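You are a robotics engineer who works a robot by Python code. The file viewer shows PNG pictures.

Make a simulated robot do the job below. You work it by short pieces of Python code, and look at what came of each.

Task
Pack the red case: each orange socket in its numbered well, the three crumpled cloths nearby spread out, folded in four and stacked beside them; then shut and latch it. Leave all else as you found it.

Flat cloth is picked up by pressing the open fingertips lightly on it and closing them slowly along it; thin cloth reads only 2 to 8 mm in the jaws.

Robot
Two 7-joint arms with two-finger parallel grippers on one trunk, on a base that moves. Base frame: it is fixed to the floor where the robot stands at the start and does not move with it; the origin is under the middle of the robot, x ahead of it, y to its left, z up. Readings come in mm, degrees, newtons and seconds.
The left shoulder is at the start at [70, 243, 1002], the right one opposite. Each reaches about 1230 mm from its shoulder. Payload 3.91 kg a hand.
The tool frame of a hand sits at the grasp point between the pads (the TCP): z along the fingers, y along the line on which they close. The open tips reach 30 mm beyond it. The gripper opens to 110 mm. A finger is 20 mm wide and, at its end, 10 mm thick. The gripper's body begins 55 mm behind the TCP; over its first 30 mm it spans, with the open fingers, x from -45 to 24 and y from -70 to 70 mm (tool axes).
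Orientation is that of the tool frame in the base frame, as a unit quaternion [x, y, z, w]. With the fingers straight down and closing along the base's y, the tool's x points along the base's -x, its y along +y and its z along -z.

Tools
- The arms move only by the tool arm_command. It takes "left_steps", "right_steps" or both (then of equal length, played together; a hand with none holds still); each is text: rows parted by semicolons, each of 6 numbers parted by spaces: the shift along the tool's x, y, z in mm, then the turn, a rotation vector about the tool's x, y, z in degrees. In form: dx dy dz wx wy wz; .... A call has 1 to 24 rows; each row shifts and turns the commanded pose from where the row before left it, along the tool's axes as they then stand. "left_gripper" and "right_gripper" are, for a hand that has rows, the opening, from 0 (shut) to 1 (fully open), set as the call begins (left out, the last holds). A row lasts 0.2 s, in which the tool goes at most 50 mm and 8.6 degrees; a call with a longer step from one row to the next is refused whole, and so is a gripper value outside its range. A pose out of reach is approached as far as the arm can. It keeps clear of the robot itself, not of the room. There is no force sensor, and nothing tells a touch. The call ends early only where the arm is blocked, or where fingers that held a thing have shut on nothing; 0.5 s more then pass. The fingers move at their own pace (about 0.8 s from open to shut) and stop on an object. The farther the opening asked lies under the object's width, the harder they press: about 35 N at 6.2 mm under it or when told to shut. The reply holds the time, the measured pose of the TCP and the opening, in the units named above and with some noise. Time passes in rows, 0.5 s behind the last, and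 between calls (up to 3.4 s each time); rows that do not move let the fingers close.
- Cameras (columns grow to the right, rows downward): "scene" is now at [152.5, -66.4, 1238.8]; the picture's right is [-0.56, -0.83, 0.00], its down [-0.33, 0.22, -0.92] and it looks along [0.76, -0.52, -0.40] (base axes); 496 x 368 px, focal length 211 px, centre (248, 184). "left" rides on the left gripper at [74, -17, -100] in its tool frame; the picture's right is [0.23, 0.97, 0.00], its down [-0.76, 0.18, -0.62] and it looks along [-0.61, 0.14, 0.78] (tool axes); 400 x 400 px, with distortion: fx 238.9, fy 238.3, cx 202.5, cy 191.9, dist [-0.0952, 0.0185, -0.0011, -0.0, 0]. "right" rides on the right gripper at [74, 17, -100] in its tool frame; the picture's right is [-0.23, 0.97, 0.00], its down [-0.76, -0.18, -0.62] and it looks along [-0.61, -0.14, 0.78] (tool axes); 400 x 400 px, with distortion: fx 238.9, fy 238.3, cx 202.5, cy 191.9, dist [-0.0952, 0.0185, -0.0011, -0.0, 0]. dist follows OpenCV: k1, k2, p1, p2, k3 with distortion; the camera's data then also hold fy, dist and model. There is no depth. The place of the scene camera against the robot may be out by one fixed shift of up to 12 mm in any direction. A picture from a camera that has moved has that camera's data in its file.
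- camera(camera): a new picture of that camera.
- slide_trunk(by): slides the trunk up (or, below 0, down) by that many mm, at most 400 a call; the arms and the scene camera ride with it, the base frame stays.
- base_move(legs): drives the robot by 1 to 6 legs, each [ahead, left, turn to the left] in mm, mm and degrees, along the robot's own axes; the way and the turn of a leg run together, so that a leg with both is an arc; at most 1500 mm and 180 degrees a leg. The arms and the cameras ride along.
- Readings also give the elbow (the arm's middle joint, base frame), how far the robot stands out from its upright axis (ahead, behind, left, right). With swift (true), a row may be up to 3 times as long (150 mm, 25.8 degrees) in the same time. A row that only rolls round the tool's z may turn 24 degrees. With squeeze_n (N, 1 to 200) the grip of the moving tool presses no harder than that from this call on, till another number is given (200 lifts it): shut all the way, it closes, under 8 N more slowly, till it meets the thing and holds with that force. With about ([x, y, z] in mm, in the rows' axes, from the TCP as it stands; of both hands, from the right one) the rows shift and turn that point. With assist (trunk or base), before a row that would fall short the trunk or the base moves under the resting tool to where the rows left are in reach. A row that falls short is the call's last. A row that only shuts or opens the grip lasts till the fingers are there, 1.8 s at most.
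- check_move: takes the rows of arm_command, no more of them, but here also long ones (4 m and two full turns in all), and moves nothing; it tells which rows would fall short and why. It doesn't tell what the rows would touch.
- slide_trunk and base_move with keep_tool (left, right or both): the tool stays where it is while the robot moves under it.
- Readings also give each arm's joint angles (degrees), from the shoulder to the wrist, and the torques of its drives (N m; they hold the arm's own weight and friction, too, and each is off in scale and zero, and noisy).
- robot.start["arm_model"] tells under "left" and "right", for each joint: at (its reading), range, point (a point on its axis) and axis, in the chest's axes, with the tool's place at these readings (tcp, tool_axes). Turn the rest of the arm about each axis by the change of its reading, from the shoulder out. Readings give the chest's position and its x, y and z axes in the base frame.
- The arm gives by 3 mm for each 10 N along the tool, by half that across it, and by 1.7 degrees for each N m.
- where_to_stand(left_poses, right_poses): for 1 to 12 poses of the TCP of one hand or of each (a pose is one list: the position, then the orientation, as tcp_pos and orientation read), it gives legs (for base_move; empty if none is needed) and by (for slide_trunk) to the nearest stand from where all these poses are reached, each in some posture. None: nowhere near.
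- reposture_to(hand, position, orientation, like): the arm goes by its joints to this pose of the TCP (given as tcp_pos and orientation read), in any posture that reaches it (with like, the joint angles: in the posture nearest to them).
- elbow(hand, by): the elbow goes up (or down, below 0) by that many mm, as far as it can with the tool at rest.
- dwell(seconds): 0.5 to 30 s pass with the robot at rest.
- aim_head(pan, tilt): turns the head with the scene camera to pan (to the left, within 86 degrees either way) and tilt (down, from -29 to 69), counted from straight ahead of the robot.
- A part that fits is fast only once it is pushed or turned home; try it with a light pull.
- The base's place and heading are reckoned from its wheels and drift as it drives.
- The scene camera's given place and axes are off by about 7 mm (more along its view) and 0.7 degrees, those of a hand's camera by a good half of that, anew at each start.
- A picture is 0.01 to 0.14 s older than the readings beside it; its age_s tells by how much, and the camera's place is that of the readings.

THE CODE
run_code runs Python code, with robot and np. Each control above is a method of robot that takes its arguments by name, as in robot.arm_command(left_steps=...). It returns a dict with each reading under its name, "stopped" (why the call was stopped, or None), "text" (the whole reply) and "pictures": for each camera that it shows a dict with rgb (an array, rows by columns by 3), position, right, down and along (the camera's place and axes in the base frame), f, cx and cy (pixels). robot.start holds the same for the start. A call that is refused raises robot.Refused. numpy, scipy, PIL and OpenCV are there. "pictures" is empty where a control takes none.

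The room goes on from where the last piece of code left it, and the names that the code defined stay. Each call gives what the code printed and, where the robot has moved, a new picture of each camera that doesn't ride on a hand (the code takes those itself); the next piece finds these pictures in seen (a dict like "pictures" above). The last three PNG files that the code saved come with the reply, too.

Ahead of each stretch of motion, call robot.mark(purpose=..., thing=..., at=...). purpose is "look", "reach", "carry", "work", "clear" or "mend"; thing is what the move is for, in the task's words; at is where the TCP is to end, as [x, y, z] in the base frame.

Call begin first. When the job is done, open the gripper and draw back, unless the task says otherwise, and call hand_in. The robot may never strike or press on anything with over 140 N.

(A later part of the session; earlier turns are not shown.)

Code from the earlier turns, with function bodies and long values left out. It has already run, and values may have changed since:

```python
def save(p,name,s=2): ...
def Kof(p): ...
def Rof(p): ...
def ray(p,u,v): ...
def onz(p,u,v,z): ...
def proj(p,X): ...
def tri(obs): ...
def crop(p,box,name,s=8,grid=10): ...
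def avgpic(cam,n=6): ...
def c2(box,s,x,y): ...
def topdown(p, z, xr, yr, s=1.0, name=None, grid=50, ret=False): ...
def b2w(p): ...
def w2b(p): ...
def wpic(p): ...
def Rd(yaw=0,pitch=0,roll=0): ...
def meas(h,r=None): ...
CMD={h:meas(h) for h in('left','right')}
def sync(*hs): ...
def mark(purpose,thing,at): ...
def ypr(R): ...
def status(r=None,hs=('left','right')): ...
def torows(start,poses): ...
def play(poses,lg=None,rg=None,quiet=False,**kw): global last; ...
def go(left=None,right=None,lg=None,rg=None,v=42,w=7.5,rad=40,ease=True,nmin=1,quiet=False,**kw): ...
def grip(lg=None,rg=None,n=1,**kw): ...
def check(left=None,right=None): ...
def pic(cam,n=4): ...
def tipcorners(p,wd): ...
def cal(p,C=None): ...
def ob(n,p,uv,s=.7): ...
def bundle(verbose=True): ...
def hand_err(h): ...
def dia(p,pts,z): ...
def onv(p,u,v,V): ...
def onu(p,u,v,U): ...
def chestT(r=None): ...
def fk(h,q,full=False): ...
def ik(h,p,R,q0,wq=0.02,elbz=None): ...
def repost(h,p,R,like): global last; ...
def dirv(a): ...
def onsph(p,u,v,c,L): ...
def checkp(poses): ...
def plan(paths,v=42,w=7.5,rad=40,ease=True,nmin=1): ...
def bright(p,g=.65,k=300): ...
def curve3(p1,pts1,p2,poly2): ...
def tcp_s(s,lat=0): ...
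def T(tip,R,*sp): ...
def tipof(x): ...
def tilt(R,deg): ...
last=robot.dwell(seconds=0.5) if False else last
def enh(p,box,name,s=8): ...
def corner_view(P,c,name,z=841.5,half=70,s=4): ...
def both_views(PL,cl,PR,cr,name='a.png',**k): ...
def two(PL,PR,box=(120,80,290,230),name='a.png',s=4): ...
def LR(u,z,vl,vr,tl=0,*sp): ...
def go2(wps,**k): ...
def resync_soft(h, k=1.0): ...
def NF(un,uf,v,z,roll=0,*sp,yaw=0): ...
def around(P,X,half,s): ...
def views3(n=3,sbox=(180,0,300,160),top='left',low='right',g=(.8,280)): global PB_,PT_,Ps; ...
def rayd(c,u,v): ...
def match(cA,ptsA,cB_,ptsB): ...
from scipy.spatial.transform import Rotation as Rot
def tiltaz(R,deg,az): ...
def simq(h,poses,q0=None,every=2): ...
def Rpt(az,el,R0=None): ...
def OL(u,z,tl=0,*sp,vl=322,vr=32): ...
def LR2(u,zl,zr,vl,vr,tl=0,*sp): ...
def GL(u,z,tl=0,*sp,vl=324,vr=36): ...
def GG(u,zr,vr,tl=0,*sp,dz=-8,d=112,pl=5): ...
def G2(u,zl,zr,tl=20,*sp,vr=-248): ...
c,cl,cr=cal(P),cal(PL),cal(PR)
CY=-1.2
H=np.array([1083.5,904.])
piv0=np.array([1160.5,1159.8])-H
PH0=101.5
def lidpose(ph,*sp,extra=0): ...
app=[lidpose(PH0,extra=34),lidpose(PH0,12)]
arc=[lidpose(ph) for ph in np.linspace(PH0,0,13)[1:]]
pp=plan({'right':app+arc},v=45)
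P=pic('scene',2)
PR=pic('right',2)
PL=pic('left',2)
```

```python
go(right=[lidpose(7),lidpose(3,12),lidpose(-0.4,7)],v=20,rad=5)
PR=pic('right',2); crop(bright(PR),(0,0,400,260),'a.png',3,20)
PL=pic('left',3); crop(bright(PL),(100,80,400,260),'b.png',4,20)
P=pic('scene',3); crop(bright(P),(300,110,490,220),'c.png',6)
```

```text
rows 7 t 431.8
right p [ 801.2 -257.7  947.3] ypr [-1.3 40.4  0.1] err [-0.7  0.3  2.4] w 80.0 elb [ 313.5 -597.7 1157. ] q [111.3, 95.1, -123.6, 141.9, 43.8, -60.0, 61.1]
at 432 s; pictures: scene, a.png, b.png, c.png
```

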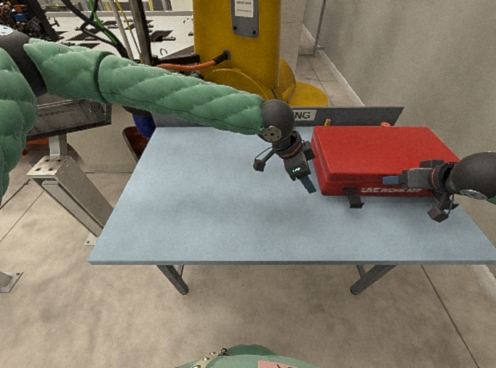

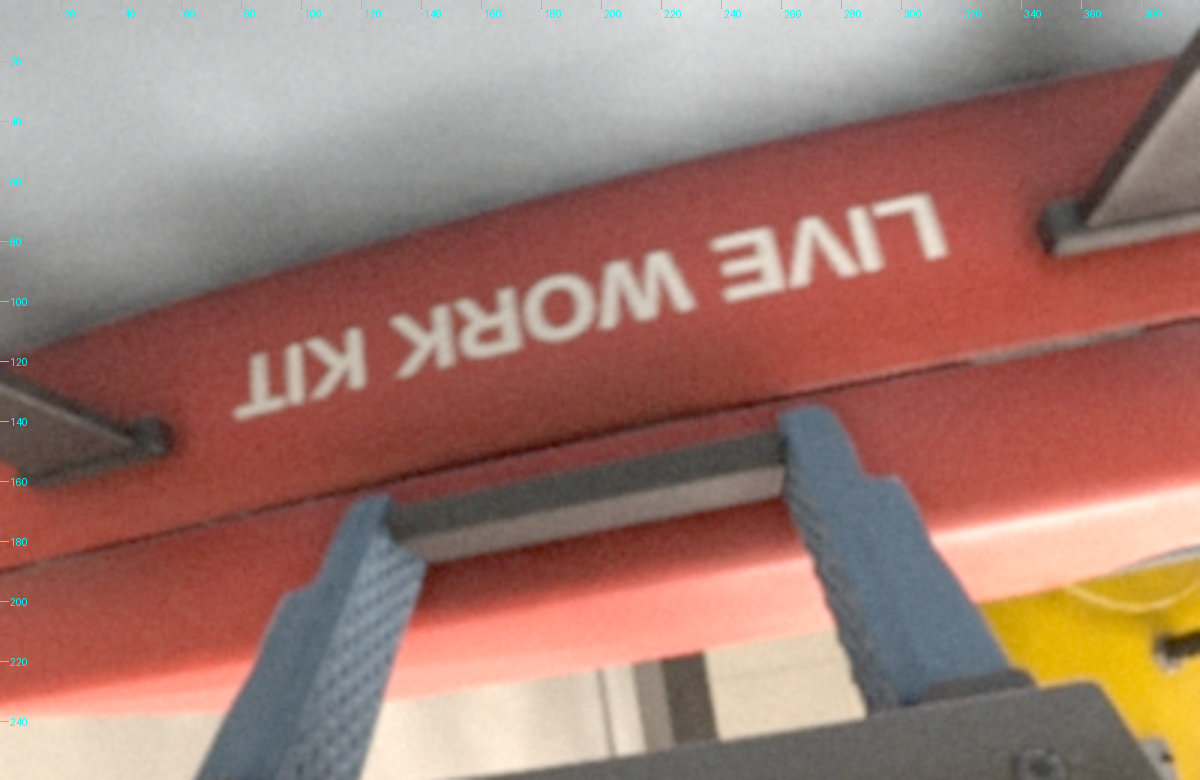

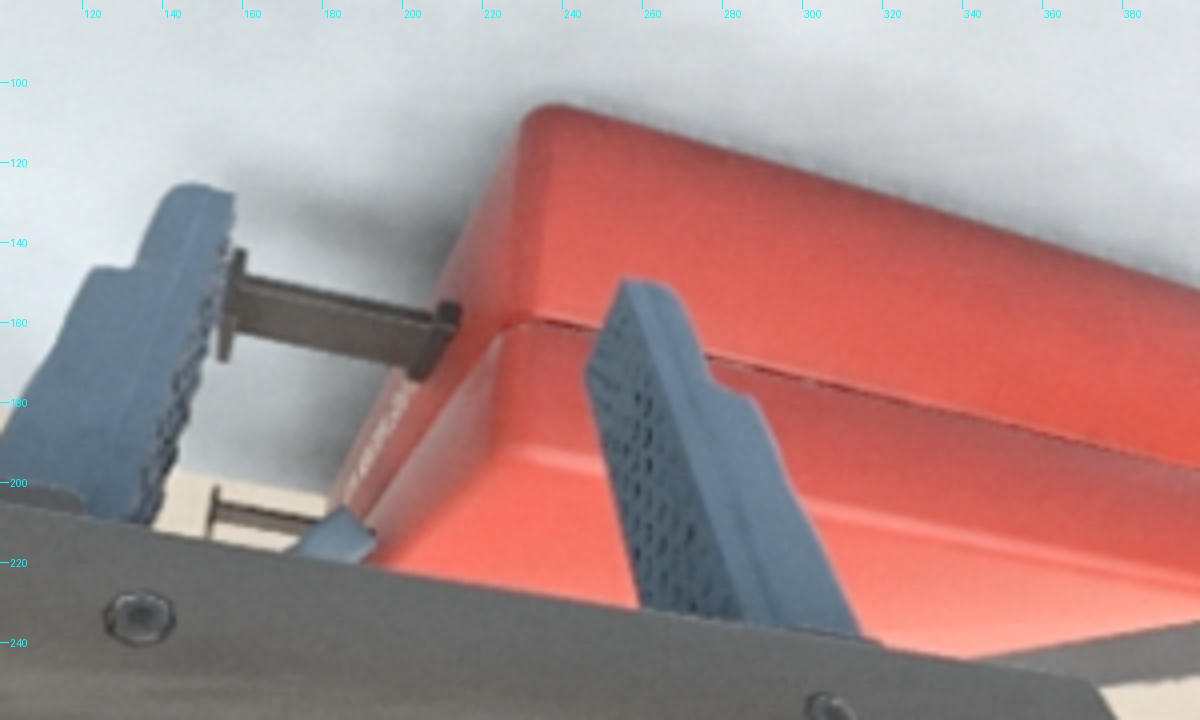

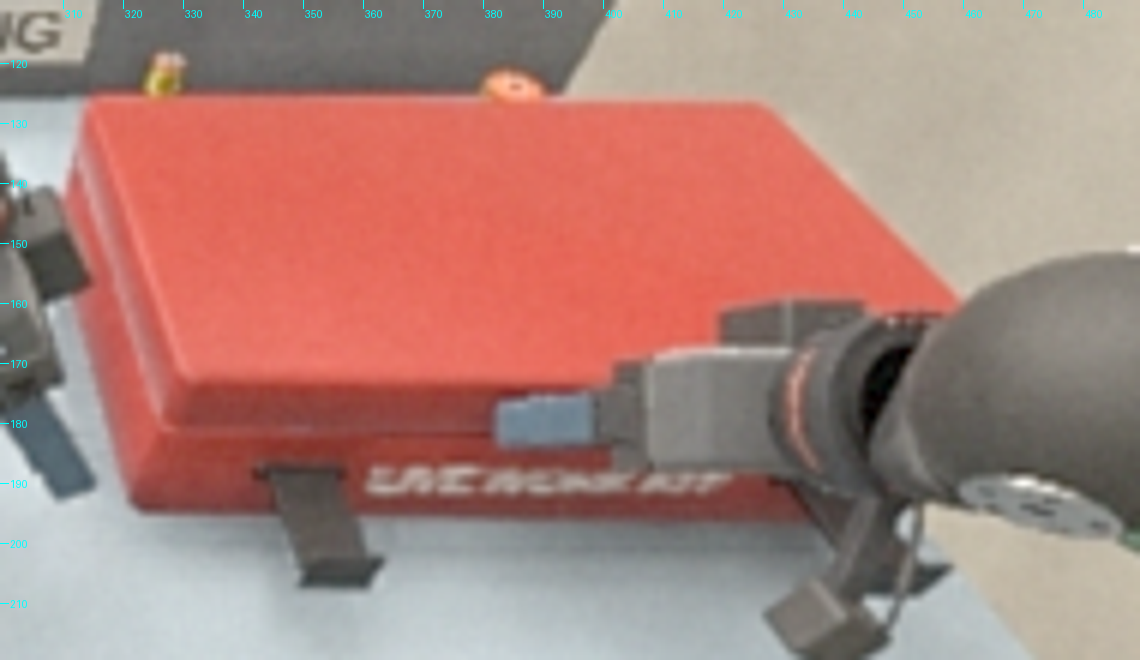

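```python
P=pic('scene',6); c=cal(P); crop(P,(310,105,400,135),'a.png',14)
for q in [(327.5,119.5),(385,123.5)]: print(q,[np.round(onz(c,*q,z)) for z in (895,905,915)])
import linecache
ks=sorted([k for k in linecache.cache if k.startswith('code')],key=lambda s:int(s[4:]))
print(len(ks),ks[:3])
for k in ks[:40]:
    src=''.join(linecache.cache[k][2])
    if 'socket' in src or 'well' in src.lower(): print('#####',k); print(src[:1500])
```

```text
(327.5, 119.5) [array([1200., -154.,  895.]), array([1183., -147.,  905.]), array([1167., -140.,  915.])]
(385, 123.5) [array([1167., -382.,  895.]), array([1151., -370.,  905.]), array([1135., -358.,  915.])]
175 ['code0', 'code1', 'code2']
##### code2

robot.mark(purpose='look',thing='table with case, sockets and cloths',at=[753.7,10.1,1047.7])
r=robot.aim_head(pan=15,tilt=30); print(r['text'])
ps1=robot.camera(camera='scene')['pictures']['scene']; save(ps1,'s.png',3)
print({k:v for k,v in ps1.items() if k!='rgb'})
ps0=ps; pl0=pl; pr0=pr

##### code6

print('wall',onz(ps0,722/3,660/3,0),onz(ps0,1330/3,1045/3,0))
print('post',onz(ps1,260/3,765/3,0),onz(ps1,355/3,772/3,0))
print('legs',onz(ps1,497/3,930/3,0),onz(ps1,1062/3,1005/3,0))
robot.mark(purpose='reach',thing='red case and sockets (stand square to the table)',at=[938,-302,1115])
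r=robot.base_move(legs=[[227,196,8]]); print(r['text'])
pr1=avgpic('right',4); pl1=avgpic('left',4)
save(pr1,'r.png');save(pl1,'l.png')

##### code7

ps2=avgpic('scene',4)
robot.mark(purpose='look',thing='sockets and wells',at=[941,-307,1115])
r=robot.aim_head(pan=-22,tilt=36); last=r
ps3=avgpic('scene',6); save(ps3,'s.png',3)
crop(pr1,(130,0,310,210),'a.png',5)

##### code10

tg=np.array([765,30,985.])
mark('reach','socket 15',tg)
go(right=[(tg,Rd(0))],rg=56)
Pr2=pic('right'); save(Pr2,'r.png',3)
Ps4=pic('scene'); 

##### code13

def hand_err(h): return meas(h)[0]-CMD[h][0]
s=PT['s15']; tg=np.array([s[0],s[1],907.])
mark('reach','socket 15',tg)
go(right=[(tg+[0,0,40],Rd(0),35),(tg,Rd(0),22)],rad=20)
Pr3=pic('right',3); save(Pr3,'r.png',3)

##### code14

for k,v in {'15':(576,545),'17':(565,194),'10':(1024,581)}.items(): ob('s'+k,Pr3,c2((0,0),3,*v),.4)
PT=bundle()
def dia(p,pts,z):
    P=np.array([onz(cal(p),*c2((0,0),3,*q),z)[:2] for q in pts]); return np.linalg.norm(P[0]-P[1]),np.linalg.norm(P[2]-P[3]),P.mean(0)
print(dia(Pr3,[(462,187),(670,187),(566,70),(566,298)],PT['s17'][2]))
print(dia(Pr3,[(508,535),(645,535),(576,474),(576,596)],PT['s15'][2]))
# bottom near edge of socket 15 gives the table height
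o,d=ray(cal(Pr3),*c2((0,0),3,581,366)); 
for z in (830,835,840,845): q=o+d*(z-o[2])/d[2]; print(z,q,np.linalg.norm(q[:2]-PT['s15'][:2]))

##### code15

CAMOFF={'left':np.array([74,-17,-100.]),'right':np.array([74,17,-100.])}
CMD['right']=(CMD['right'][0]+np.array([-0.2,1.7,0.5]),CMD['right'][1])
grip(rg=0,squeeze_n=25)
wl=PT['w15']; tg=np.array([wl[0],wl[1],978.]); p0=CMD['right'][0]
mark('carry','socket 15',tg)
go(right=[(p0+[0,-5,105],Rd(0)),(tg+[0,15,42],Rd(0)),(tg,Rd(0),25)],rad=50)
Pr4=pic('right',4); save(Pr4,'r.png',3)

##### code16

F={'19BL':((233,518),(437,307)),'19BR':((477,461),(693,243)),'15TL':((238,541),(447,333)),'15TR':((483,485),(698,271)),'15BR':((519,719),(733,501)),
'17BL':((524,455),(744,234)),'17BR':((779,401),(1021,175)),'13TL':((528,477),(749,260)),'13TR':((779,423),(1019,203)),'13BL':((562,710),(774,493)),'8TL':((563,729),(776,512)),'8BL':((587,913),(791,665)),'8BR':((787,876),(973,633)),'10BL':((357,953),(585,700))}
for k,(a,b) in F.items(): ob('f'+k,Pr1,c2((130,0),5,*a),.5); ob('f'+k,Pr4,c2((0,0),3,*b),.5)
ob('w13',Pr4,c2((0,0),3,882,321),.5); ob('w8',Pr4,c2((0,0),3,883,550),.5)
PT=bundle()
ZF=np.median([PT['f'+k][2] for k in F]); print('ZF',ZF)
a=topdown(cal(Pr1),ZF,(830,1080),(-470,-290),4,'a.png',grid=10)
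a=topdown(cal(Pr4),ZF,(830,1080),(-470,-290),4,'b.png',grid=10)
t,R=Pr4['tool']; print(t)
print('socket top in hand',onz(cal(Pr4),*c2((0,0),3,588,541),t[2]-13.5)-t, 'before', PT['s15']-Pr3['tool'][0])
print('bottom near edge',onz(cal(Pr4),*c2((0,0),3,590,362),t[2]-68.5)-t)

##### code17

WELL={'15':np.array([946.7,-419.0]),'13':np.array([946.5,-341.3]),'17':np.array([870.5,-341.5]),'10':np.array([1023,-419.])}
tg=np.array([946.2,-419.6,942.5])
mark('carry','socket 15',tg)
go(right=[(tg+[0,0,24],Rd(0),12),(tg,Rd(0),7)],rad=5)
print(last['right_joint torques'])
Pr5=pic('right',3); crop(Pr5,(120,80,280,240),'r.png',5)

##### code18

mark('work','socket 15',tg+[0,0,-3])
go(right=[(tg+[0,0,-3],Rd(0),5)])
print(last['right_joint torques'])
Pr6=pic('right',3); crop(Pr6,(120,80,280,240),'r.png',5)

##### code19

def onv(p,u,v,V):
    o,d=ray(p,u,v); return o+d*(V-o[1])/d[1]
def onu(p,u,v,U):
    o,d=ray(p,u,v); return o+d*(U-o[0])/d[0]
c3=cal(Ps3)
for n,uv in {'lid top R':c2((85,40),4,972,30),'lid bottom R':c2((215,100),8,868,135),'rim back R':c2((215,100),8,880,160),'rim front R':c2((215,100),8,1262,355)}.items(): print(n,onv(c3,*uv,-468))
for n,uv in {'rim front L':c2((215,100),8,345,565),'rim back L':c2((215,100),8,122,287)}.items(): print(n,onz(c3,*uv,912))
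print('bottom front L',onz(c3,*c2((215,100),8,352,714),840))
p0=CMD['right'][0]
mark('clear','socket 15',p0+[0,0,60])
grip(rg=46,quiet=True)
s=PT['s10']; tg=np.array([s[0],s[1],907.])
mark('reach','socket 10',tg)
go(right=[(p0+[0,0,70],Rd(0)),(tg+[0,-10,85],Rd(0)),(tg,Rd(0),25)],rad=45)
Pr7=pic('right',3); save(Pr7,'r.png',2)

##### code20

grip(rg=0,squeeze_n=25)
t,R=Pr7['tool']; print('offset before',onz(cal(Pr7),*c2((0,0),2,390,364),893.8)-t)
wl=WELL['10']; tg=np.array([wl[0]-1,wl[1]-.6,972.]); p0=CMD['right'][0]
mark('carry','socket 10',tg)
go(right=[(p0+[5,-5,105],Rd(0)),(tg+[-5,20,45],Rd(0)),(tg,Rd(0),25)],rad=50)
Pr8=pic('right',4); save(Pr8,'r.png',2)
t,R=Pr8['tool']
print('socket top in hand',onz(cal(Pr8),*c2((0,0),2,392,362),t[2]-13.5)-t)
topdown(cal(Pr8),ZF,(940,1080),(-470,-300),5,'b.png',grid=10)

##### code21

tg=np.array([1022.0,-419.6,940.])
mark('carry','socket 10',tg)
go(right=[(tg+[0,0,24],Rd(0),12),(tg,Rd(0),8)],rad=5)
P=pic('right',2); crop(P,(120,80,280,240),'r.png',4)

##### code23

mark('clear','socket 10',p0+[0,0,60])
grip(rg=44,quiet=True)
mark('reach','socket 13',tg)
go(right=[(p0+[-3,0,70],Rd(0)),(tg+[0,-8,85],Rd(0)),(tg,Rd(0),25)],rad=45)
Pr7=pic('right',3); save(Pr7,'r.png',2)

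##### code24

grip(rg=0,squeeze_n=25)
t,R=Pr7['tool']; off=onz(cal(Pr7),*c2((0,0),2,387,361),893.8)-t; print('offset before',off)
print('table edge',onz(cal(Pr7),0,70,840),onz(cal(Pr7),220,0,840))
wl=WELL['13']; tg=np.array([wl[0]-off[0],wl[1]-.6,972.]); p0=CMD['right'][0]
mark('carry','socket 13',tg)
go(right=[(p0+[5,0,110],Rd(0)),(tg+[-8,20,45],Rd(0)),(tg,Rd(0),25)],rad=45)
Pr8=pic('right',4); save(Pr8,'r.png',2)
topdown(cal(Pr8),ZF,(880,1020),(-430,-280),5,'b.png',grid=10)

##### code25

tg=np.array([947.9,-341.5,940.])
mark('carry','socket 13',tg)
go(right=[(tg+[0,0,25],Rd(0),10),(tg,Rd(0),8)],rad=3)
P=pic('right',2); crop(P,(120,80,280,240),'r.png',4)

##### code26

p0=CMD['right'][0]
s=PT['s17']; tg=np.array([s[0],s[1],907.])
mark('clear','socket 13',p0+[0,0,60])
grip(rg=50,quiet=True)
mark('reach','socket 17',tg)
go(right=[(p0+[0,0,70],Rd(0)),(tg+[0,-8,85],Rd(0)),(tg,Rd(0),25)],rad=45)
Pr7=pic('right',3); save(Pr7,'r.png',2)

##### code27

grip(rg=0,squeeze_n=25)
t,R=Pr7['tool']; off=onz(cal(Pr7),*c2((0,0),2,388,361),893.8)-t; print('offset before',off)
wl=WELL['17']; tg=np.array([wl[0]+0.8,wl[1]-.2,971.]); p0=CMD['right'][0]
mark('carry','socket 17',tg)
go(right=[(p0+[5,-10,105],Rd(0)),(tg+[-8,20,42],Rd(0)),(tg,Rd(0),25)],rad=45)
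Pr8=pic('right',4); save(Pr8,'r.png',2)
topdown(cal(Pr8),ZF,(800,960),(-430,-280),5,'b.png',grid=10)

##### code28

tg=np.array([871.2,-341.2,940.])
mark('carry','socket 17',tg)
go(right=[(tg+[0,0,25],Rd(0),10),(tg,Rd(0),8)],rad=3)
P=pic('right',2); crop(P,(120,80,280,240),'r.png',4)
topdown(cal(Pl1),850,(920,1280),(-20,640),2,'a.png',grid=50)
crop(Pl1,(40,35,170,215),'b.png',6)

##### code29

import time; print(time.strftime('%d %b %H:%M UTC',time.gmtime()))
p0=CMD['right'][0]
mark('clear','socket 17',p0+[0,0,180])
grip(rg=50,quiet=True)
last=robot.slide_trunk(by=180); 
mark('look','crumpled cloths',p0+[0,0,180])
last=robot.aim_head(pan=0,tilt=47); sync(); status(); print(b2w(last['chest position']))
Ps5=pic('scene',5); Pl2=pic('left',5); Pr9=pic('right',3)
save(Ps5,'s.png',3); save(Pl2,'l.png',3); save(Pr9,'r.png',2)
at 432 s; pictures: a.png
```

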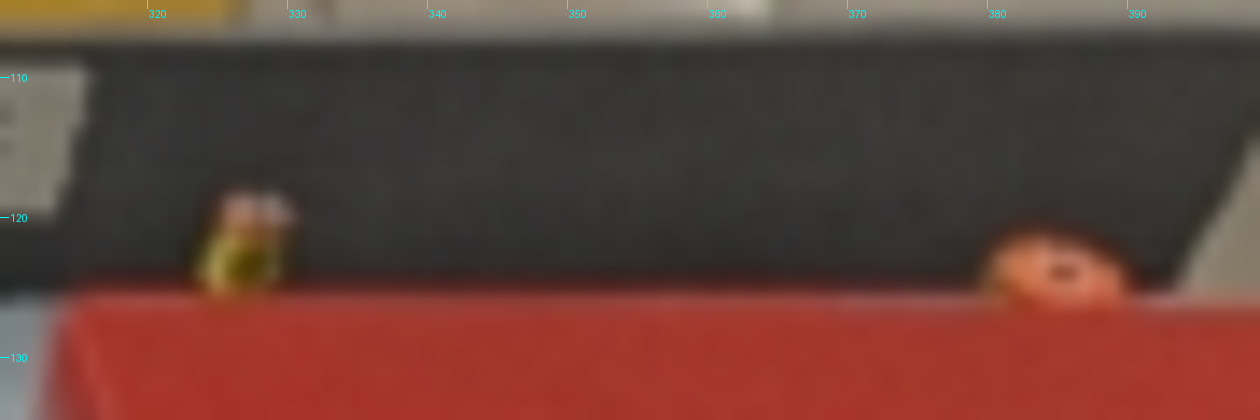

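```python
print('backboard top',onu(c,350,107.7,1240))
q0=[100,0,-110,70,100,-70,10]
for nm,p in (('s8',(1202,-155,907)),('s8 up',(1190,-150,1010)),('w8',(1026,-343,975)),('w19',(871,-416,975)),('tmp',(730,-280,907))):
    for yaw,pit in ((-33,0),(-33,10),(-33,15),(-40,20),(-45,25)):
        q,e1,e2,el=ik('left',np.array(p,float),Rd(yaw,pit),q0); print(nm,yaw,pit,np.round(q),e1,e2,np.round(el))
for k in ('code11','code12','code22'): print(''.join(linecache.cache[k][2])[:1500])
```

```text
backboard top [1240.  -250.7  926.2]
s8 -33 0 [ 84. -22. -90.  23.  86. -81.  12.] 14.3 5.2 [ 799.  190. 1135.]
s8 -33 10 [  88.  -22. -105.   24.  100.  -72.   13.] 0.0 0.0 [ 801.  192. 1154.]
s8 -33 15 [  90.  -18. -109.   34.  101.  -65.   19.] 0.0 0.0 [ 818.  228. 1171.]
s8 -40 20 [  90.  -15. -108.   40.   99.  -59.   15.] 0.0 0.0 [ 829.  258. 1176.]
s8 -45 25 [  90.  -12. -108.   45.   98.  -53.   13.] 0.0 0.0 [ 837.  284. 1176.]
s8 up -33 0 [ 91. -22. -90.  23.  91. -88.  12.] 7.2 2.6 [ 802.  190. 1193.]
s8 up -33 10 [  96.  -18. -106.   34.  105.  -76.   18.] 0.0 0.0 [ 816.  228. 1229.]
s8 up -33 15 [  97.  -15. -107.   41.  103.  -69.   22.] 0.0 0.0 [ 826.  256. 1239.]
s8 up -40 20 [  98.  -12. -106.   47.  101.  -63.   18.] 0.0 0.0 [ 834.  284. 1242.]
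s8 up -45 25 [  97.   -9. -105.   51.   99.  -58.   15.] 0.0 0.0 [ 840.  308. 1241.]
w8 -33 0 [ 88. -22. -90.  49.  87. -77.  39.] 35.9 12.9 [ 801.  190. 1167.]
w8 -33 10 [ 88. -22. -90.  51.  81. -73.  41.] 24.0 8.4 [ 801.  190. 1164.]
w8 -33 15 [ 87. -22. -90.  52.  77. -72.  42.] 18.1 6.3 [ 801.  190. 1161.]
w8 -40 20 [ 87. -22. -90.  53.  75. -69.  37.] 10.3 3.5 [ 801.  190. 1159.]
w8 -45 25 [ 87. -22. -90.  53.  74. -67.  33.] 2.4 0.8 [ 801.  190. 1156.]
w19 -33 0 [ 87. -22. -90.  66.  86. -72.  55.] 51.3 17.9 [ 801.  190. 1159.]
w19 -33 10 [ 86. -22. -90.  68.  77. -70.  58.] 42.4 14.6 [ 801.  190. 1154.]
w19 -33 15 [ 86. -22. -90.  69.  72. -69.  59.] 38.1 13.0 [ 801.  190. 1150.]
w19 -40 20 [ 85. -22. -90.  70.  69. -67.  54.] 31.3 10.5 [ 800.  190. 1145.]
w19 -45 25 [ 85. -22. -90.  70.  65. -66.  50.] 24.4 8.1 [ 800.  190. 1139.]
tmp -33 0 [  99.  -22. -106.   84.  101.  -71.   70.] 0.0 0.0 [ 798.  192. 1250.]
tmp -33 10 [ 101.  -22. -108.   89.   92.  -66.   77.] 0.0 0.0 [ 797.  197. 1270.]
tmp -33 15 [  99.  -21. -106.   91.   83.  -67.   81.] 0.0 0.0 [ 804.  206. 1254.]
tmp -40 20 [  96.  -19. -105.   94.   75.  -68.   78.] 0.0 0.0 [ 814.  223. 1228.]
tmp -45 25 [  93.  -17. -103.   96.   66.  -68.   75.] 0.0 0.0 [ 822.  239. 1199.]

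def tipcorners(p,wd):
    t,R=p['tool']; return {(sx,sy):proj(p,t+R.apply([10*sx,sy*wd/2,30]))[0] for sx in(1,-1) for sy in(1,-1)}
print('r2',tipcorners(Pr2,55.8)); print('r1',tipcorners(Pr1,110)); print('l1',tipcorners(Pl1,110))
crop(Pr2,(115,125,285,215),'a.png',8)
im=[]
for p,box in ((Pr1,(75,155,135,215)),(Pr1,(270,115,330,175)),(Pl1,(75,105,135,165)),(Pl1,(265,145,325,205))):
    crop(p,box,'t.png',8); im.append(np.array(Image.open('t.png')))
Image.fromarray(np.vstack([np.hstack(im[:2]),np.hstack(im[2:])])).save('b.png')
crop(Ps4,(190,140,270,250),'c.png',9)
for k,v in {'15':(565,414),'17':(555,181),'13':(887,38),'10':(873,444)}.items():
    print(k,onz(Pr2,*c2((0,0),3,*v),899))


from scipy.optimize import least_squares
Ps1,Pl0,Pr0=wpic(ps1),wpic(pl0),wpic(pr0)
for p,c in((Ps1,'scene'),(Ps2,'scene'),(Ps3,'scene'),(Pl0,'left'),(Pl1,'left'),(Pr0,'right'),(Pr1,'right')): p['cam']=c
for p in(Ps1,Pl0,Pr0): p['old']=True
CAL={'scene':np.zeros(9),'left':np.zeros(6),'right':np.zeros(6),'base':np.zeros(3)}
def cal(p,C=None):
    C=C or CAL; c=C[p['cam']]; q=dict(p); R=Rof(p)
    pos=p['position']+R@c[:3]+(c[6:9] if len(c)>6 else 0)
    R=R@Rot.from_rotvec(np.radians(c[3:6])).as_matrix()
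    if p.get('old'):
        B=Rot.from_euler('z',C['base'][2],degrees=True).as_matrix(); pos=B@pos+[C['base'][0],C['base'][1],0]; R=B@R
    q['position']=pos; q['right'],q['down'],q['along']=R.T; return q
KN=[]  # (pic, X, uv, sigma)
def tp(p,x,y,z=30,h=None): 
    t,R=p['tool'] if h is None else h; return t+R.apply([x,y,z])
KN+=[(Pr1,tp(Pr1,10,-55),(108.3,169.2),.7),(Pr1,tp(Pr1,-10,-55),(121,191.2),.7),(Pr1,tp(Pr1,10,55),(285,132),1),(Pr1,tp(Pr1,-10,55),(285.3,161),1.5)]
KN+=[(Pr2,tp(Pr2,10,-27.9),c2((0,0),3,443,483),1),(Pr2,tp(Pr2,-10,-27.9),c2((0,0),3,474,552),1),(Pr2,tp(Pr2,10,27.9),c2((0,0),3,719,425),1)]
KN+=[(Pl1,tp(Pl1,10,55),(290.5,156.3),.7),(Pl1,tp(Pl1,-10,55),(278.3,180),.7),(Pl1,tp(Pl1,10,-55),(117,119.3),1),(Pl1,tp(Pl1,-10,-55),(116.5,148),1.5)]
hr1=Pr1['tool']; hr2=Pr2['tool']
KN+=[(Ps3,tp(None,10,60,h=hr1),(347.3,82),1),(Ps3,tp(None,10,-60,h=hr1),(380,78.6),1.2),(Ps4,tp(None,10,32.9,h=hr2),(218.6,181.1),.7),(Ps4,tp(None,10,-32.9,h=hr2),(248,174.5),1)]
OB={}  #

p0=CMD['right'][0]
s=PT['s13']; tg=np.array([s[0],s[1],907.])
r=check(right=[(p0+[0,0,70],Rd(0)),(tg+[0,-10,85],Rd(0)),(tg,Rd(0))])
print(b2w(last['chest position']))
at 432 s; pictures: none, as the robot has not moved
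```

```python
mark('clear','lid of the red case',CMD['right'][0]+[-25,0,50])
grip(rg=100,squeeze_n=200,quiet=True)
RL8=Rd(-33,15)
Lp=[T((815,10,975),Rd(-85,30)),T((870,0,1030),Rd(-70,24)),T((1110,-110,1025),Rd(-38,17)),T((1198,-152,950),RL8)]
Rp=[T((803,-258,958),tilt(Rd(-1),34)),T((850,-275,1030),tilt(Rd(0),20)),T((1100,-365,1020),tilt(Rd(0),3)),T((1169,-383,948),Rd(0))]
pp=plan({'left':Lp,'right':Rp},v=42); print(len(pp['left'])); checkp(pp)
```

```text
14
every row is in reach
at 433 s; pictures: scene
```

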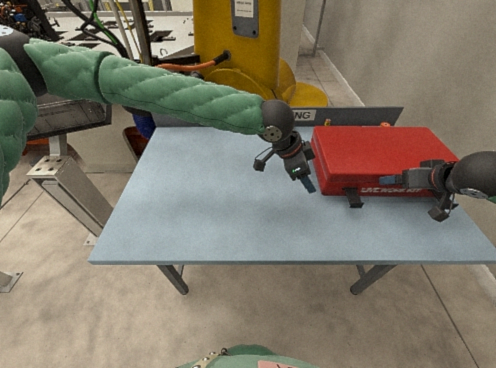

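```python
mark('reach','sockets 8 and 19 behind the case',Rp[-1][0])
play(pp,lg=44)
PL=pic('left',3);PR=pic('right',3); P=pic('scene',3)
crop(bright(PL),(60,0,360,240),'a.png',4,20); crop(bright(PR),(40,0,340,240),'b.png',4,20)
```

```text
rows 14 t 436.5
left p [1191.5 -148.   977.3] ypr [-33.   14.9   0. ] err [ 0.1 -0.2 -1.7] w 44.0 elb [ 833.2  278.5 1228. ] q [96.0, -12.7, -104.9, 45.9, 99.0, -68.4, 25.0]
right p [1168.1 -384.5  979.4] ypr [-0.3 -0.   0. ] err [-0.9 -1.5  1.4] w 100.1 elb [ 667.3 -464.8 1256. ] q [104.4, 53.0, -114.8, 69.7, 102.3, -80.2, 14.7]
at 437 s; pictures: scene, a.png, b.png
```

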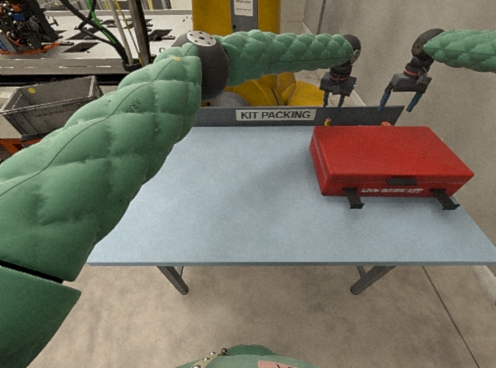

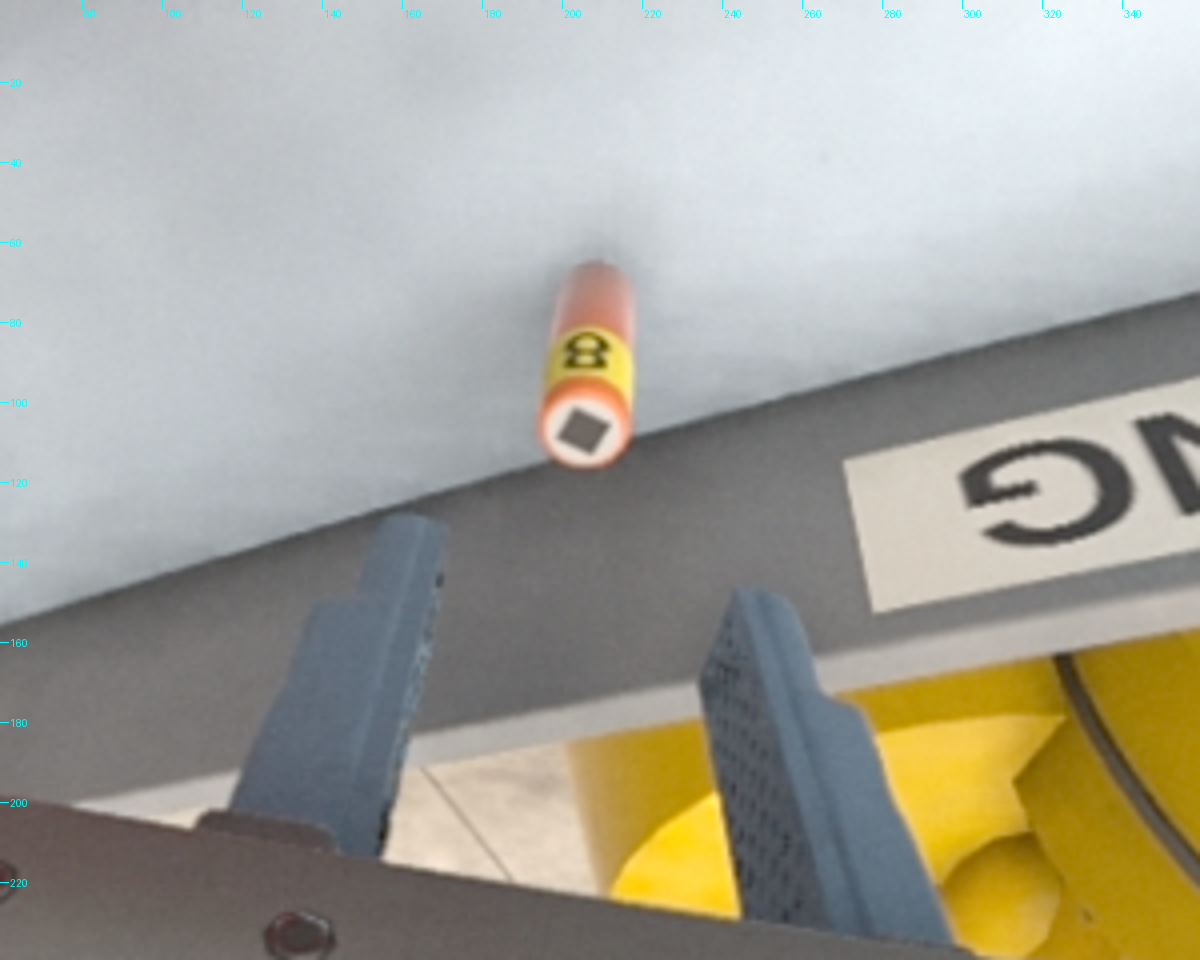

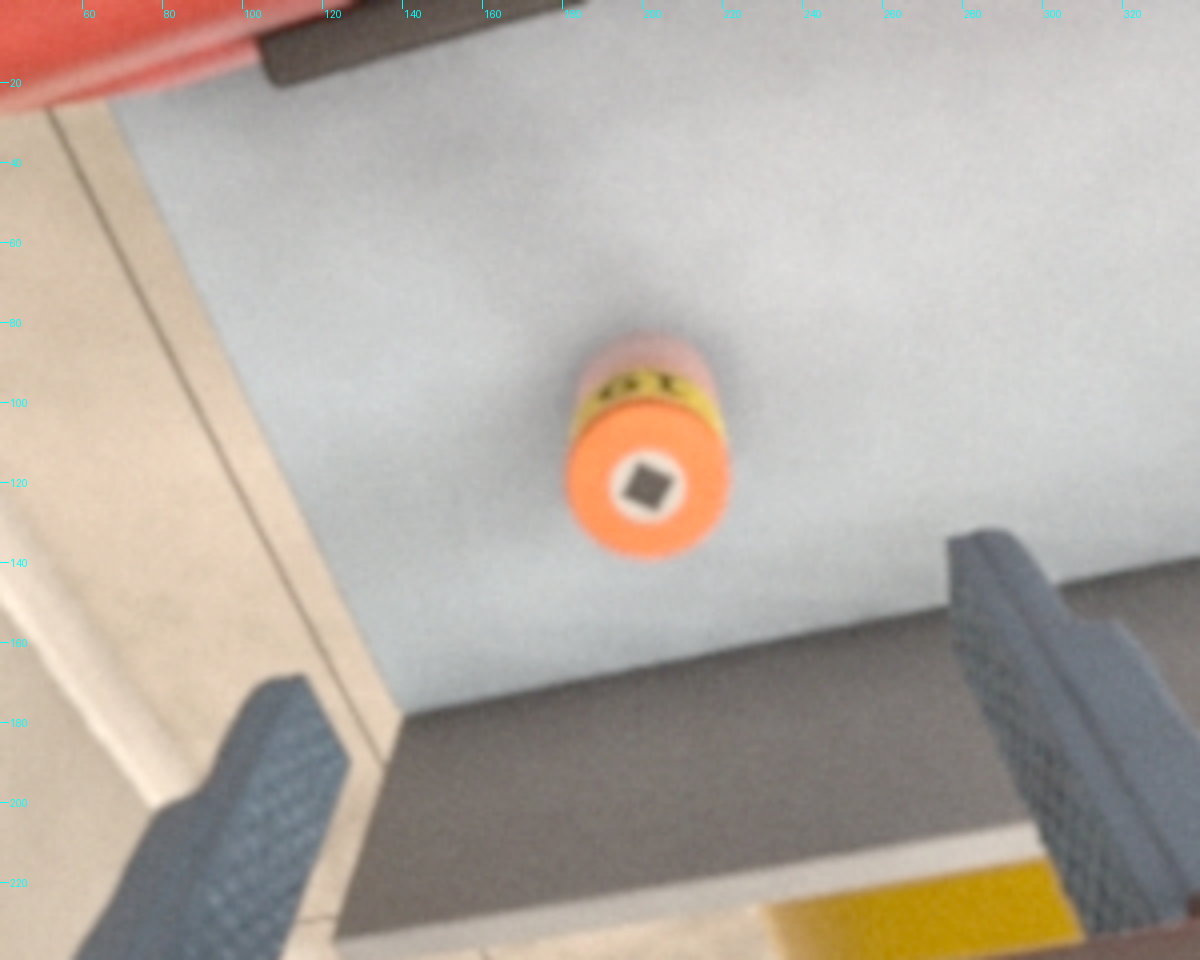

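```python
cl,cr,c=cal(PL),cal(PR),cal(P)
s8=onz(cl,205.3,107.2,893.8); s19=onz(cr,201.2,121,893.8)
print(s8,s19,tri([(cl,205.3,107.2),(c,328,119.3)]),tri([(cr,201.2,121),(c,385,123.5)]))
print('dia',np.linalg.norm(onz(cl,194,105,893.8)-onz(cl,217.3,105,893.8)),np.linalg.norm(onz(cr,180.7,120,893.8)-onz(cr,222,119,893.8)))
print('bottom near edge',onz(cl,209,64.3,840),onz(cr,202,82,840))
two(PL,PR,(0,0,400,260),'a.png',2)
```

```text
[1201.8 -156.   893.8] [1164.6 -379.2  893.8] (array([1202.3, -156.7,  892.7]), [0.5, 0.5]) (array([1164.4, -379. ,  894.6]), [0.1, 0.1])
dia 18.200465497708358 32.745134729042285
bottom near edge [1193.1 -152.2  840. ] [1149.  -374.5  840. ]
at 437 s; pictures: a.png
```

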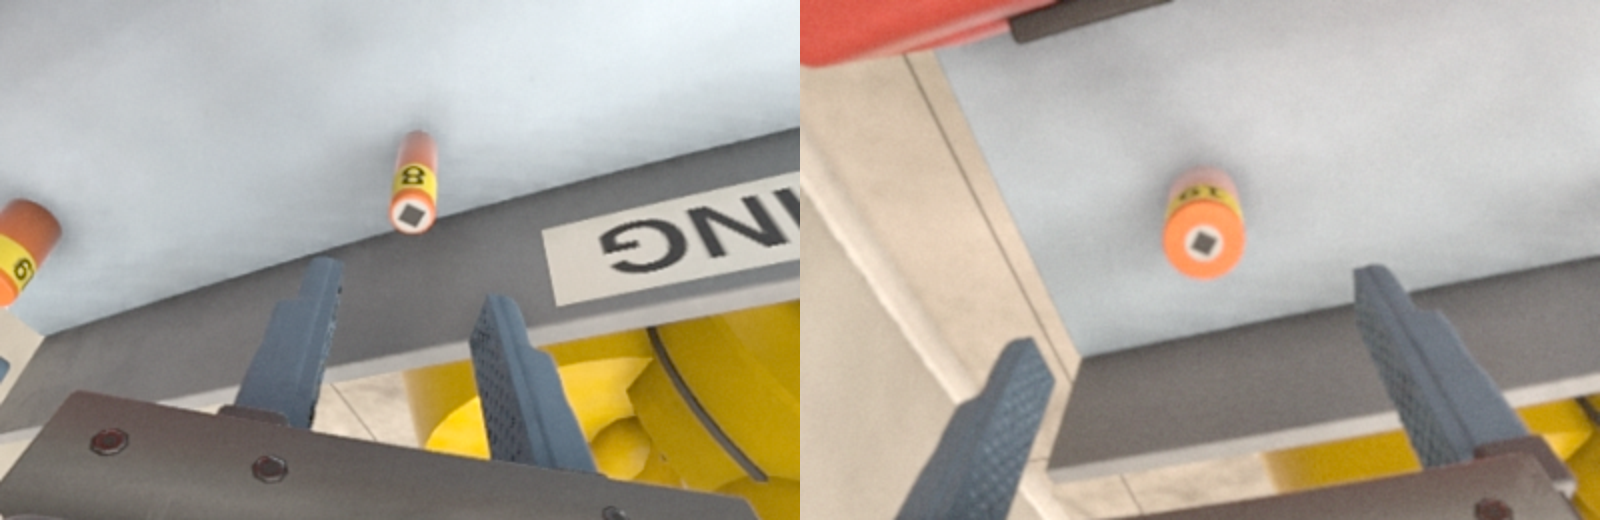

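```python
mark('reach','sockets 8 and 19 behind the case',[1165.2,-378,906])
go(left=[T((1203,-157,910),RL8),T((1204,-157.6,878.5),RL8,16)],right=[T((1165.2,-378,910),Rd(0)),T((1165.2,-378,876),Rd(0),16)],v=25,rad=10,lg=40,rg=54)
PL=pic('left',1);PR=pic('right',1); two(PL,PR,(100,60,300,230),'a.png',4)
print(onz(cal(PL),203,160,893.8))
```

```text
rows 5 t 438.7
left p [1197.5 -153.7  904.9] ypr [-33.   14.7  -0.2] err [ 0.  -0.3 -2.6] w 40.0 elb [ 828.7  258.9 1183. ] q [91.3, -15.0, -106.9, 41.4, 97.8, -65.3, 23.2]
right p [1163.8 -379.3  908. ] ypr [-0.3 -0.1  0.1] err [-1.4 -1.3  2. ] w 54.6 elb [ 672.4 -464.4 1227. ] q [99.7, 52.9, -115.0, 70.1, 101.3, -75.4, 15.4]
[1194.8 -154.3  893.8]
at 439 s; pictures: scene, a.png
```

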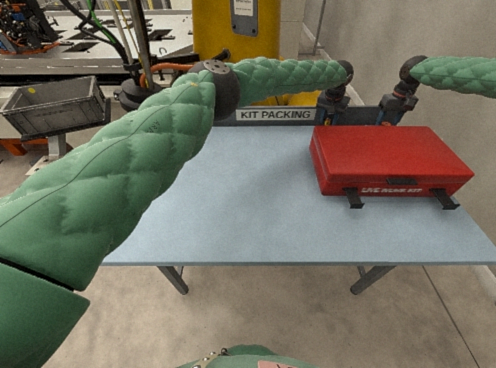

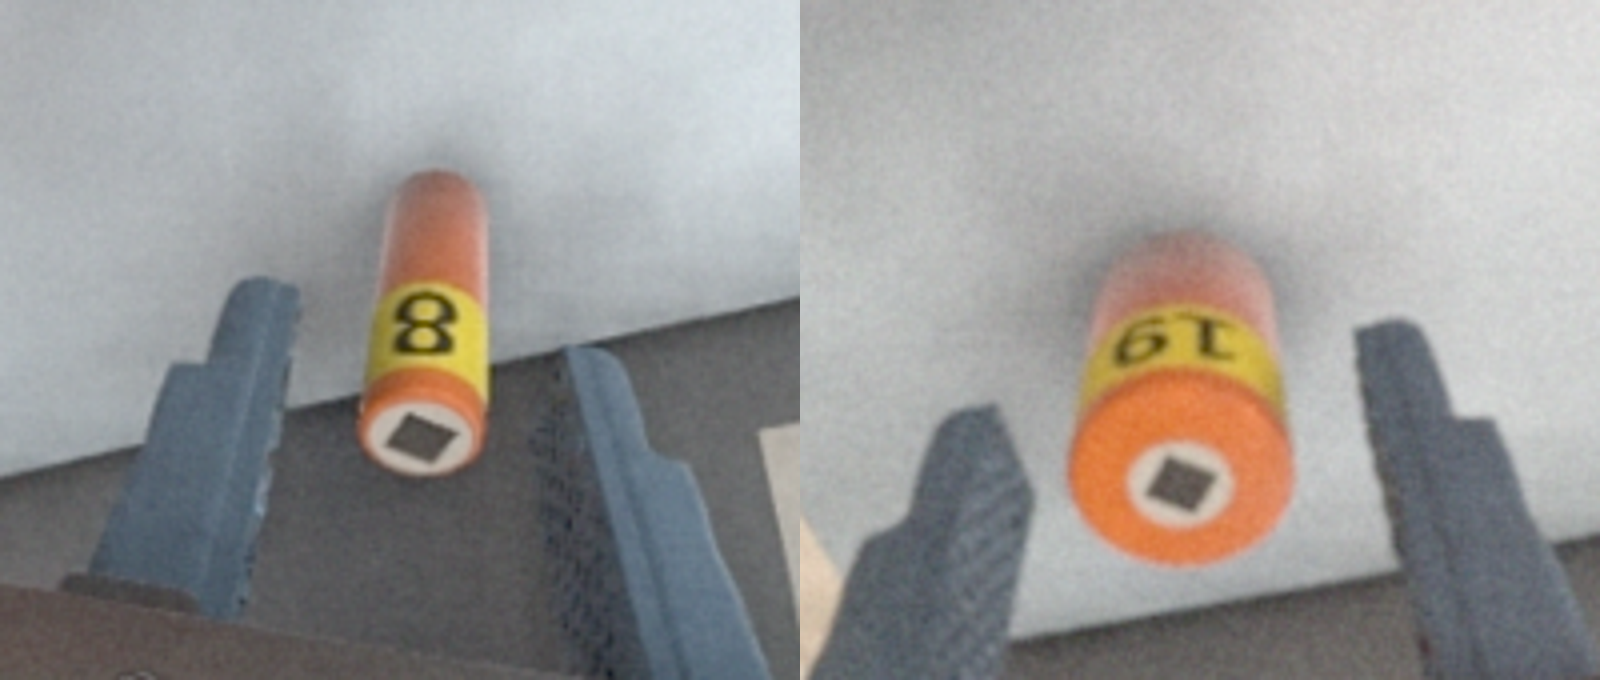

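```python
grip(lg=0,rg=0,squeeze_n=25)
assert 14<last['left_gripper_width']<20 and 29<last['right_gripper_width']<35
zl,zr=meas('left')[0][2],meas('right')[0][2]
RLt=Rd(-55,15)
Lp=[T((1198,-152,1015),RL8),T((1000,-70,1030),Rd(-42,15)),T((760,-35,1000),RLt),(np.array([740,-30,zl+14]),RLt,30)]
Rp=[T((1160,-376,1015),Rd(0)),T((960,-335,1025),Rd(0)),T((735,-287,1015),Rd(0)),(np.array([730,-285,zr+12]),Rd(0),30)]
pp=plan({'left':Lp,'right':Rp},v=45,rad=45); print(len(pp['left'])); checkp(pp)
for a,b in zip(pp['left'],pp['right']): print(np.round(tipof(a)),np.round(tipof(b)))
```

```text
rows 1 t 441.2
left p [1197.6 -153.6  907. ] ypr [-33.1  14.4   0. ] err [ 0.1 -0.2 -0.5] w 16.7 elb [ 828.6  257.9 1183. ] q [91.3, -15.1, -106.7, 41.0, 97.8, -65.8, 22.9]
right p [1164.4 -379.3  908.3] ypr [-0.2 -0.3  0. ] err [-0.8 -1.3  2.3] w 32.2 elb [ 673.5 -463.5 1226. ] q [99.6, 52.7, -115.0, 69.9, 101.3, -75.7, 15.3]
18
every row is in reach
[1203. -157.  902.] [1164. -378.  900.]
[1201. -155.  946.] [1163. -377.  944.]
[1197. -152.  989.] [1159. -376.  988.]
[1168. -140. 1016.] [1130. -370. 1016.]
[1127. -123. 1020.] [1089. -361. 1019.]
[1087. -106. 1023.] [1048. -353. 1021.]
[1046.  -89. 1027.] [1006. -345. 1023.]
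[1004.  -74. 1028.] [ 965. -336. 1024.]
[ 961.  -64. 1025.] [ 924. -327. 1023.]
[ 918.  -58. 1020.] [ 883. -319. 1022.]
[ 874.  -52. 1014.] [ 842. -310. 1020.]
[ 831.  -45. 1009.] [ 801. -301. 1018.]
[ 788.  -39. 1002.] [ 761. -293. 1014.]
[760. -36. 980.] [ 737. -287.  991.]
[753. -36. 954.] [ 733. -286.  962.]
[750. -36. 929.] [ 732. -286.  933.]
[746. -36. 903.] [ 731. -285.  904.]
[744. -36. 892.] [ 730. -285.  890.]
at 441 s; pictures: scene
```

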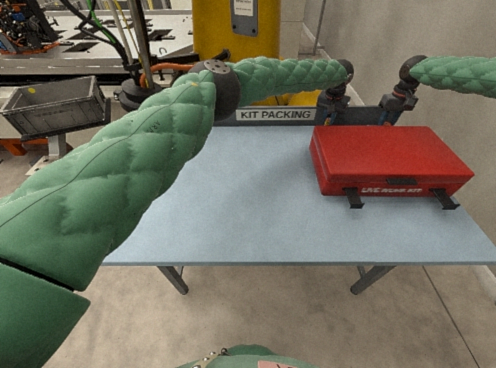

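```python
Lp2=Lp+[(np.array([740,-30,zl-0.8]),RLt,6)]; Rp2=Rp+[(np.array([730,-285,zr-2.8]),Rd(0),6)]
mark('carry','sockets 8 and 19',Rp2[-1][0])
go(left=Lp2,right=Rp2,v=45,rad=45)
PL=pic('left',2);PR=pic('right',2); two(PL,PR,(100,60,300,230),'a.png',4)
```

```text
rows 22 t 446.7
left p [739.8 -30.2 906.8] ypr [-54.6  14.9  -0.5] err [-0.2 -0.2  0.6] w 16.7 elb [ 843.4  452.6 1297. ] q [103.6, 5.7, -111.4, 121.3, 76.6, -58.4, 64.5]
right p [ 728.8 -284.6  908.7] ypr [-0.2 -0.3  0. ] err [-1.2  0.4  3.2] w 32.2 elb [ 340.7 -598.  1170. ] q [107.6, 92.0, -118.0, 135.0, 81.9, -83.2, 44.4]
at 447 s; pictures: scene, a.png
```

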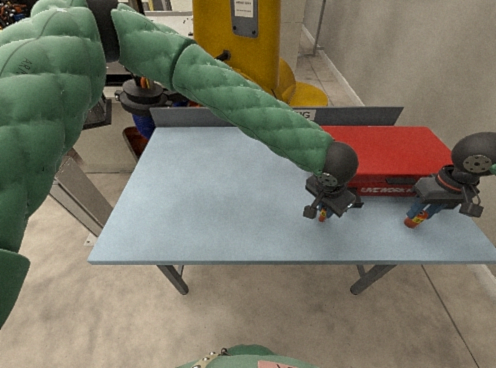

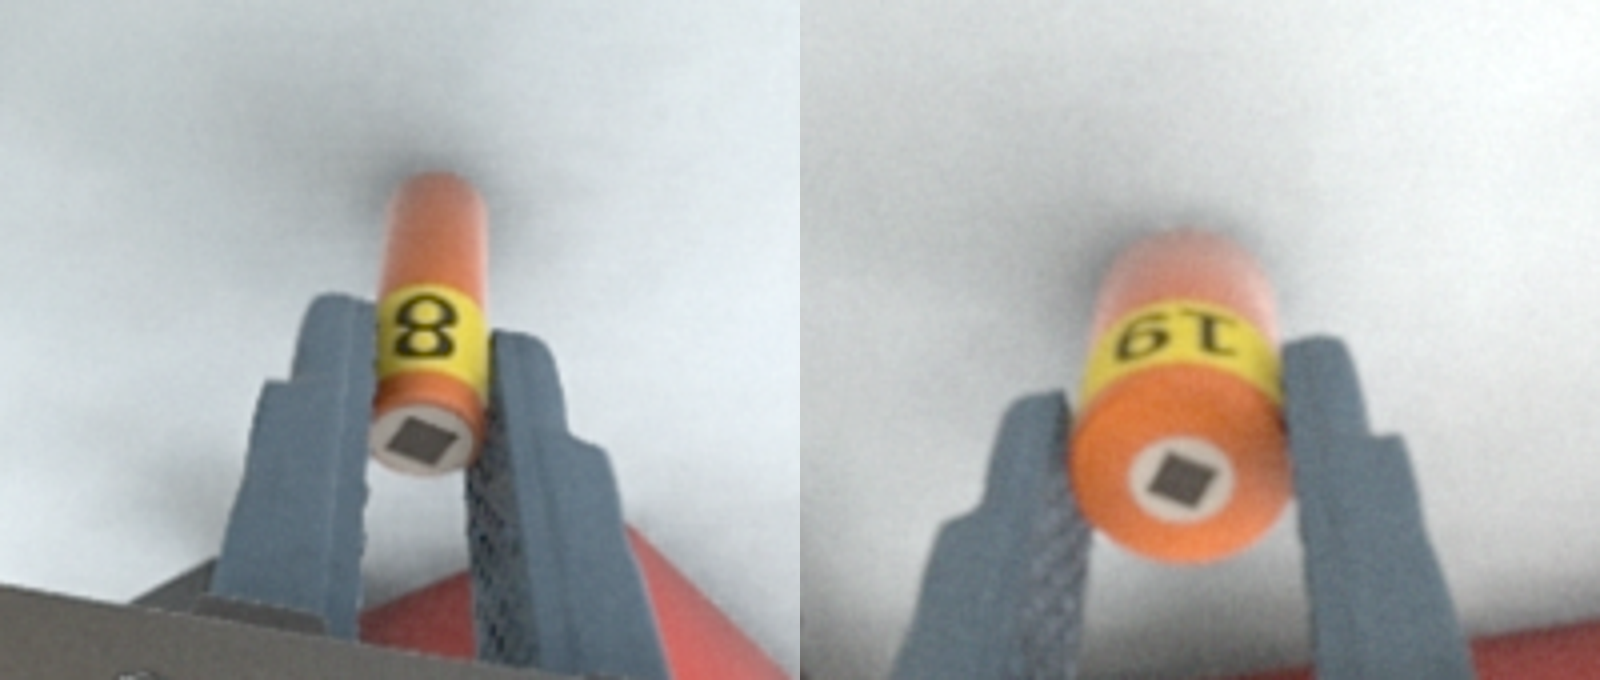

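```python
mark('clear','sockets 8 and 19',[730,-285,965])
grip(lg=44,rg=104,squeeze_n=200,quiet=True)
def dz(x,d,*sp): return (x[0]+np.array([0,0,d]),x[1],*sp)
Lp=[(np.array([736,-24,955]),RLt,25),T((750,40,965),Rd(-62,20)),T((765,120,965),Rd(-70,25)),T((770,150,965),Rd(-70,25))]
Rp=[(np.array([730,-285,955]),Rd(0),25),T((760,-268,955),tilt(Rd(-1),24)),dz(lidpose(0,extra=26),-1),dz(lidpose(0),-2,9)]
pp=plan({'left':Lp,'right':Rp},v=40,rad=15); print(len(pp['left'])); checkp(pp)
n=3
play({h:pp[h][:n] for h in pp},quiet=True)
mark('reach','tab of the lid',Rp[-1][0])
play({h:pp[h][n:] for h in pp})
PR=pic('right',2); crop(bright(PR),(40,60,360,260),'a.png',4)
```

```text
12
every row is in reach
rows 9 t 451.7
left p [764.8 161.7 993.3] ypr [-69.8  24.8  -0.3] err [-0.9 -0.2  1.1] w 43.7 elb [ 751.8  715.7 1323. ] q [109.3, 35.2, -111.6, 136.3, 79.2, -50.1, 34.4]
right p [ 801.1 -258.1  947.8] ypr [-1.3 39.7 -0.2] err [-0.9 -0.1  3. ] w 104.2 elb [ 315.5 -597.9 1157. ] q [113.4, 95.0, -125.4, 141.6, 44.8, -60.7, 60.6]
at 452 s; pictures: scene, a.png
```

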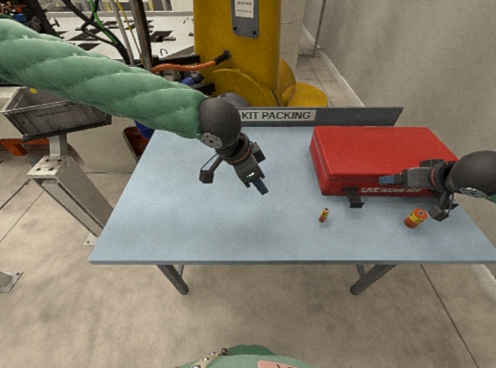

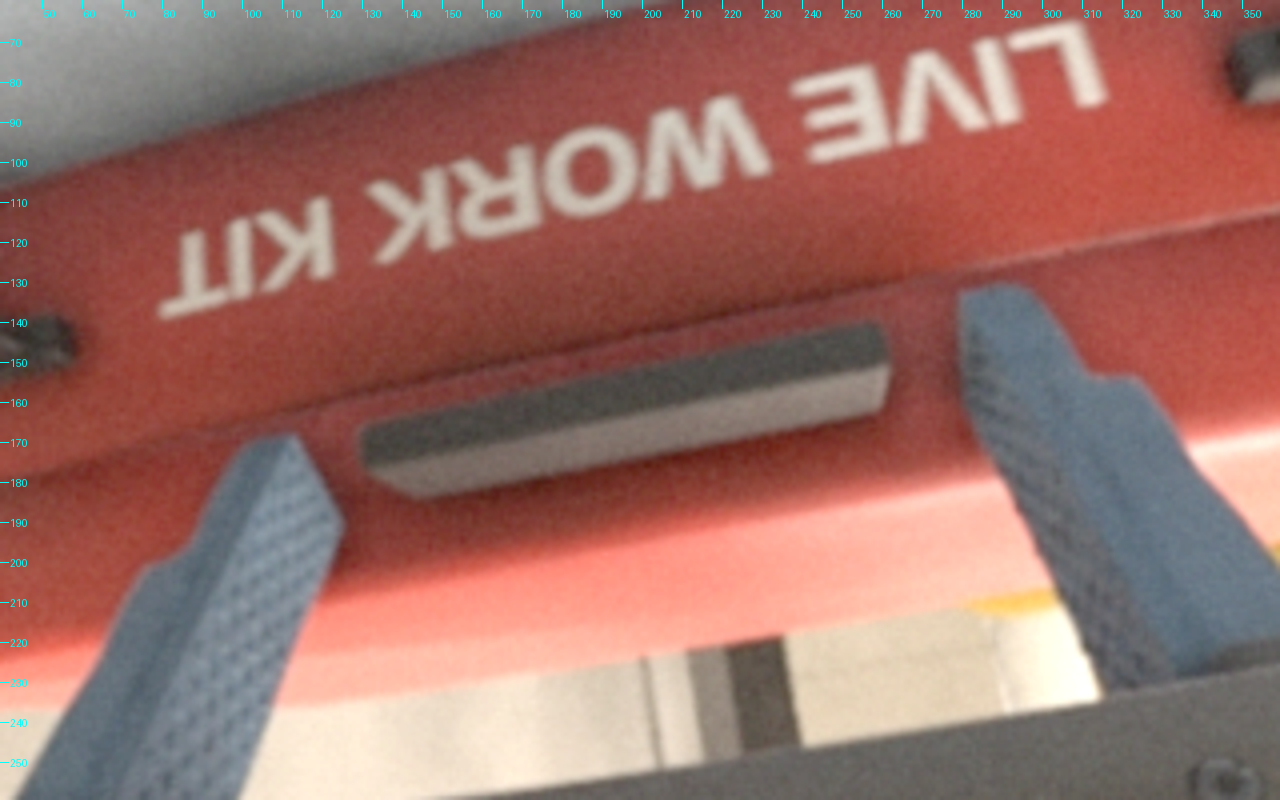

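```python
mark('work','lid of the red case',lidpose(PH0)[0])
go(right=[dz(lidpose(0),-5,4)],ease=False,quiet=True)
grip(rg=0,squeeze_n=26)
assert 72<last['right_gripper_width']<84
arc=[dz(lidpose(ph),-4.5*(1-ph/PH0)-0.5) for ph in np.linspace(0,93,12)[1:]]+[dz(lidpose(PH0-0.3),-0.5,12)]
go(right=arc,v=28,rad=15)
PR=pic('right',2); crop(bright(PR),(0,0,400,260),'a.png',3,20)
```

```text
rows 1 t 453.9
right p [ 801.  -258.1  944.7] ypr [-1.3 39.8  0.1] err [-1.  -0.2  2.9] w 80.0 elb [ 314.5 -597.8 1156. ] q [113.0, 95.1, -125.5, 141.5, 44.5, -60.1, 60.5]
rows 21 t 458.4
right p [1162.3 -265.8 1186.8] ypr [-1.4 -8.3  0.1] err [ 0.2 -0.3  6.3] w 80.0 elb [ 699.2 -410.3 1333. ] q [113.4, 45.0, -108.5, 67.6, 108.7, -101.9, 22.9]
at 458 s; pictures: scene, a.png
```

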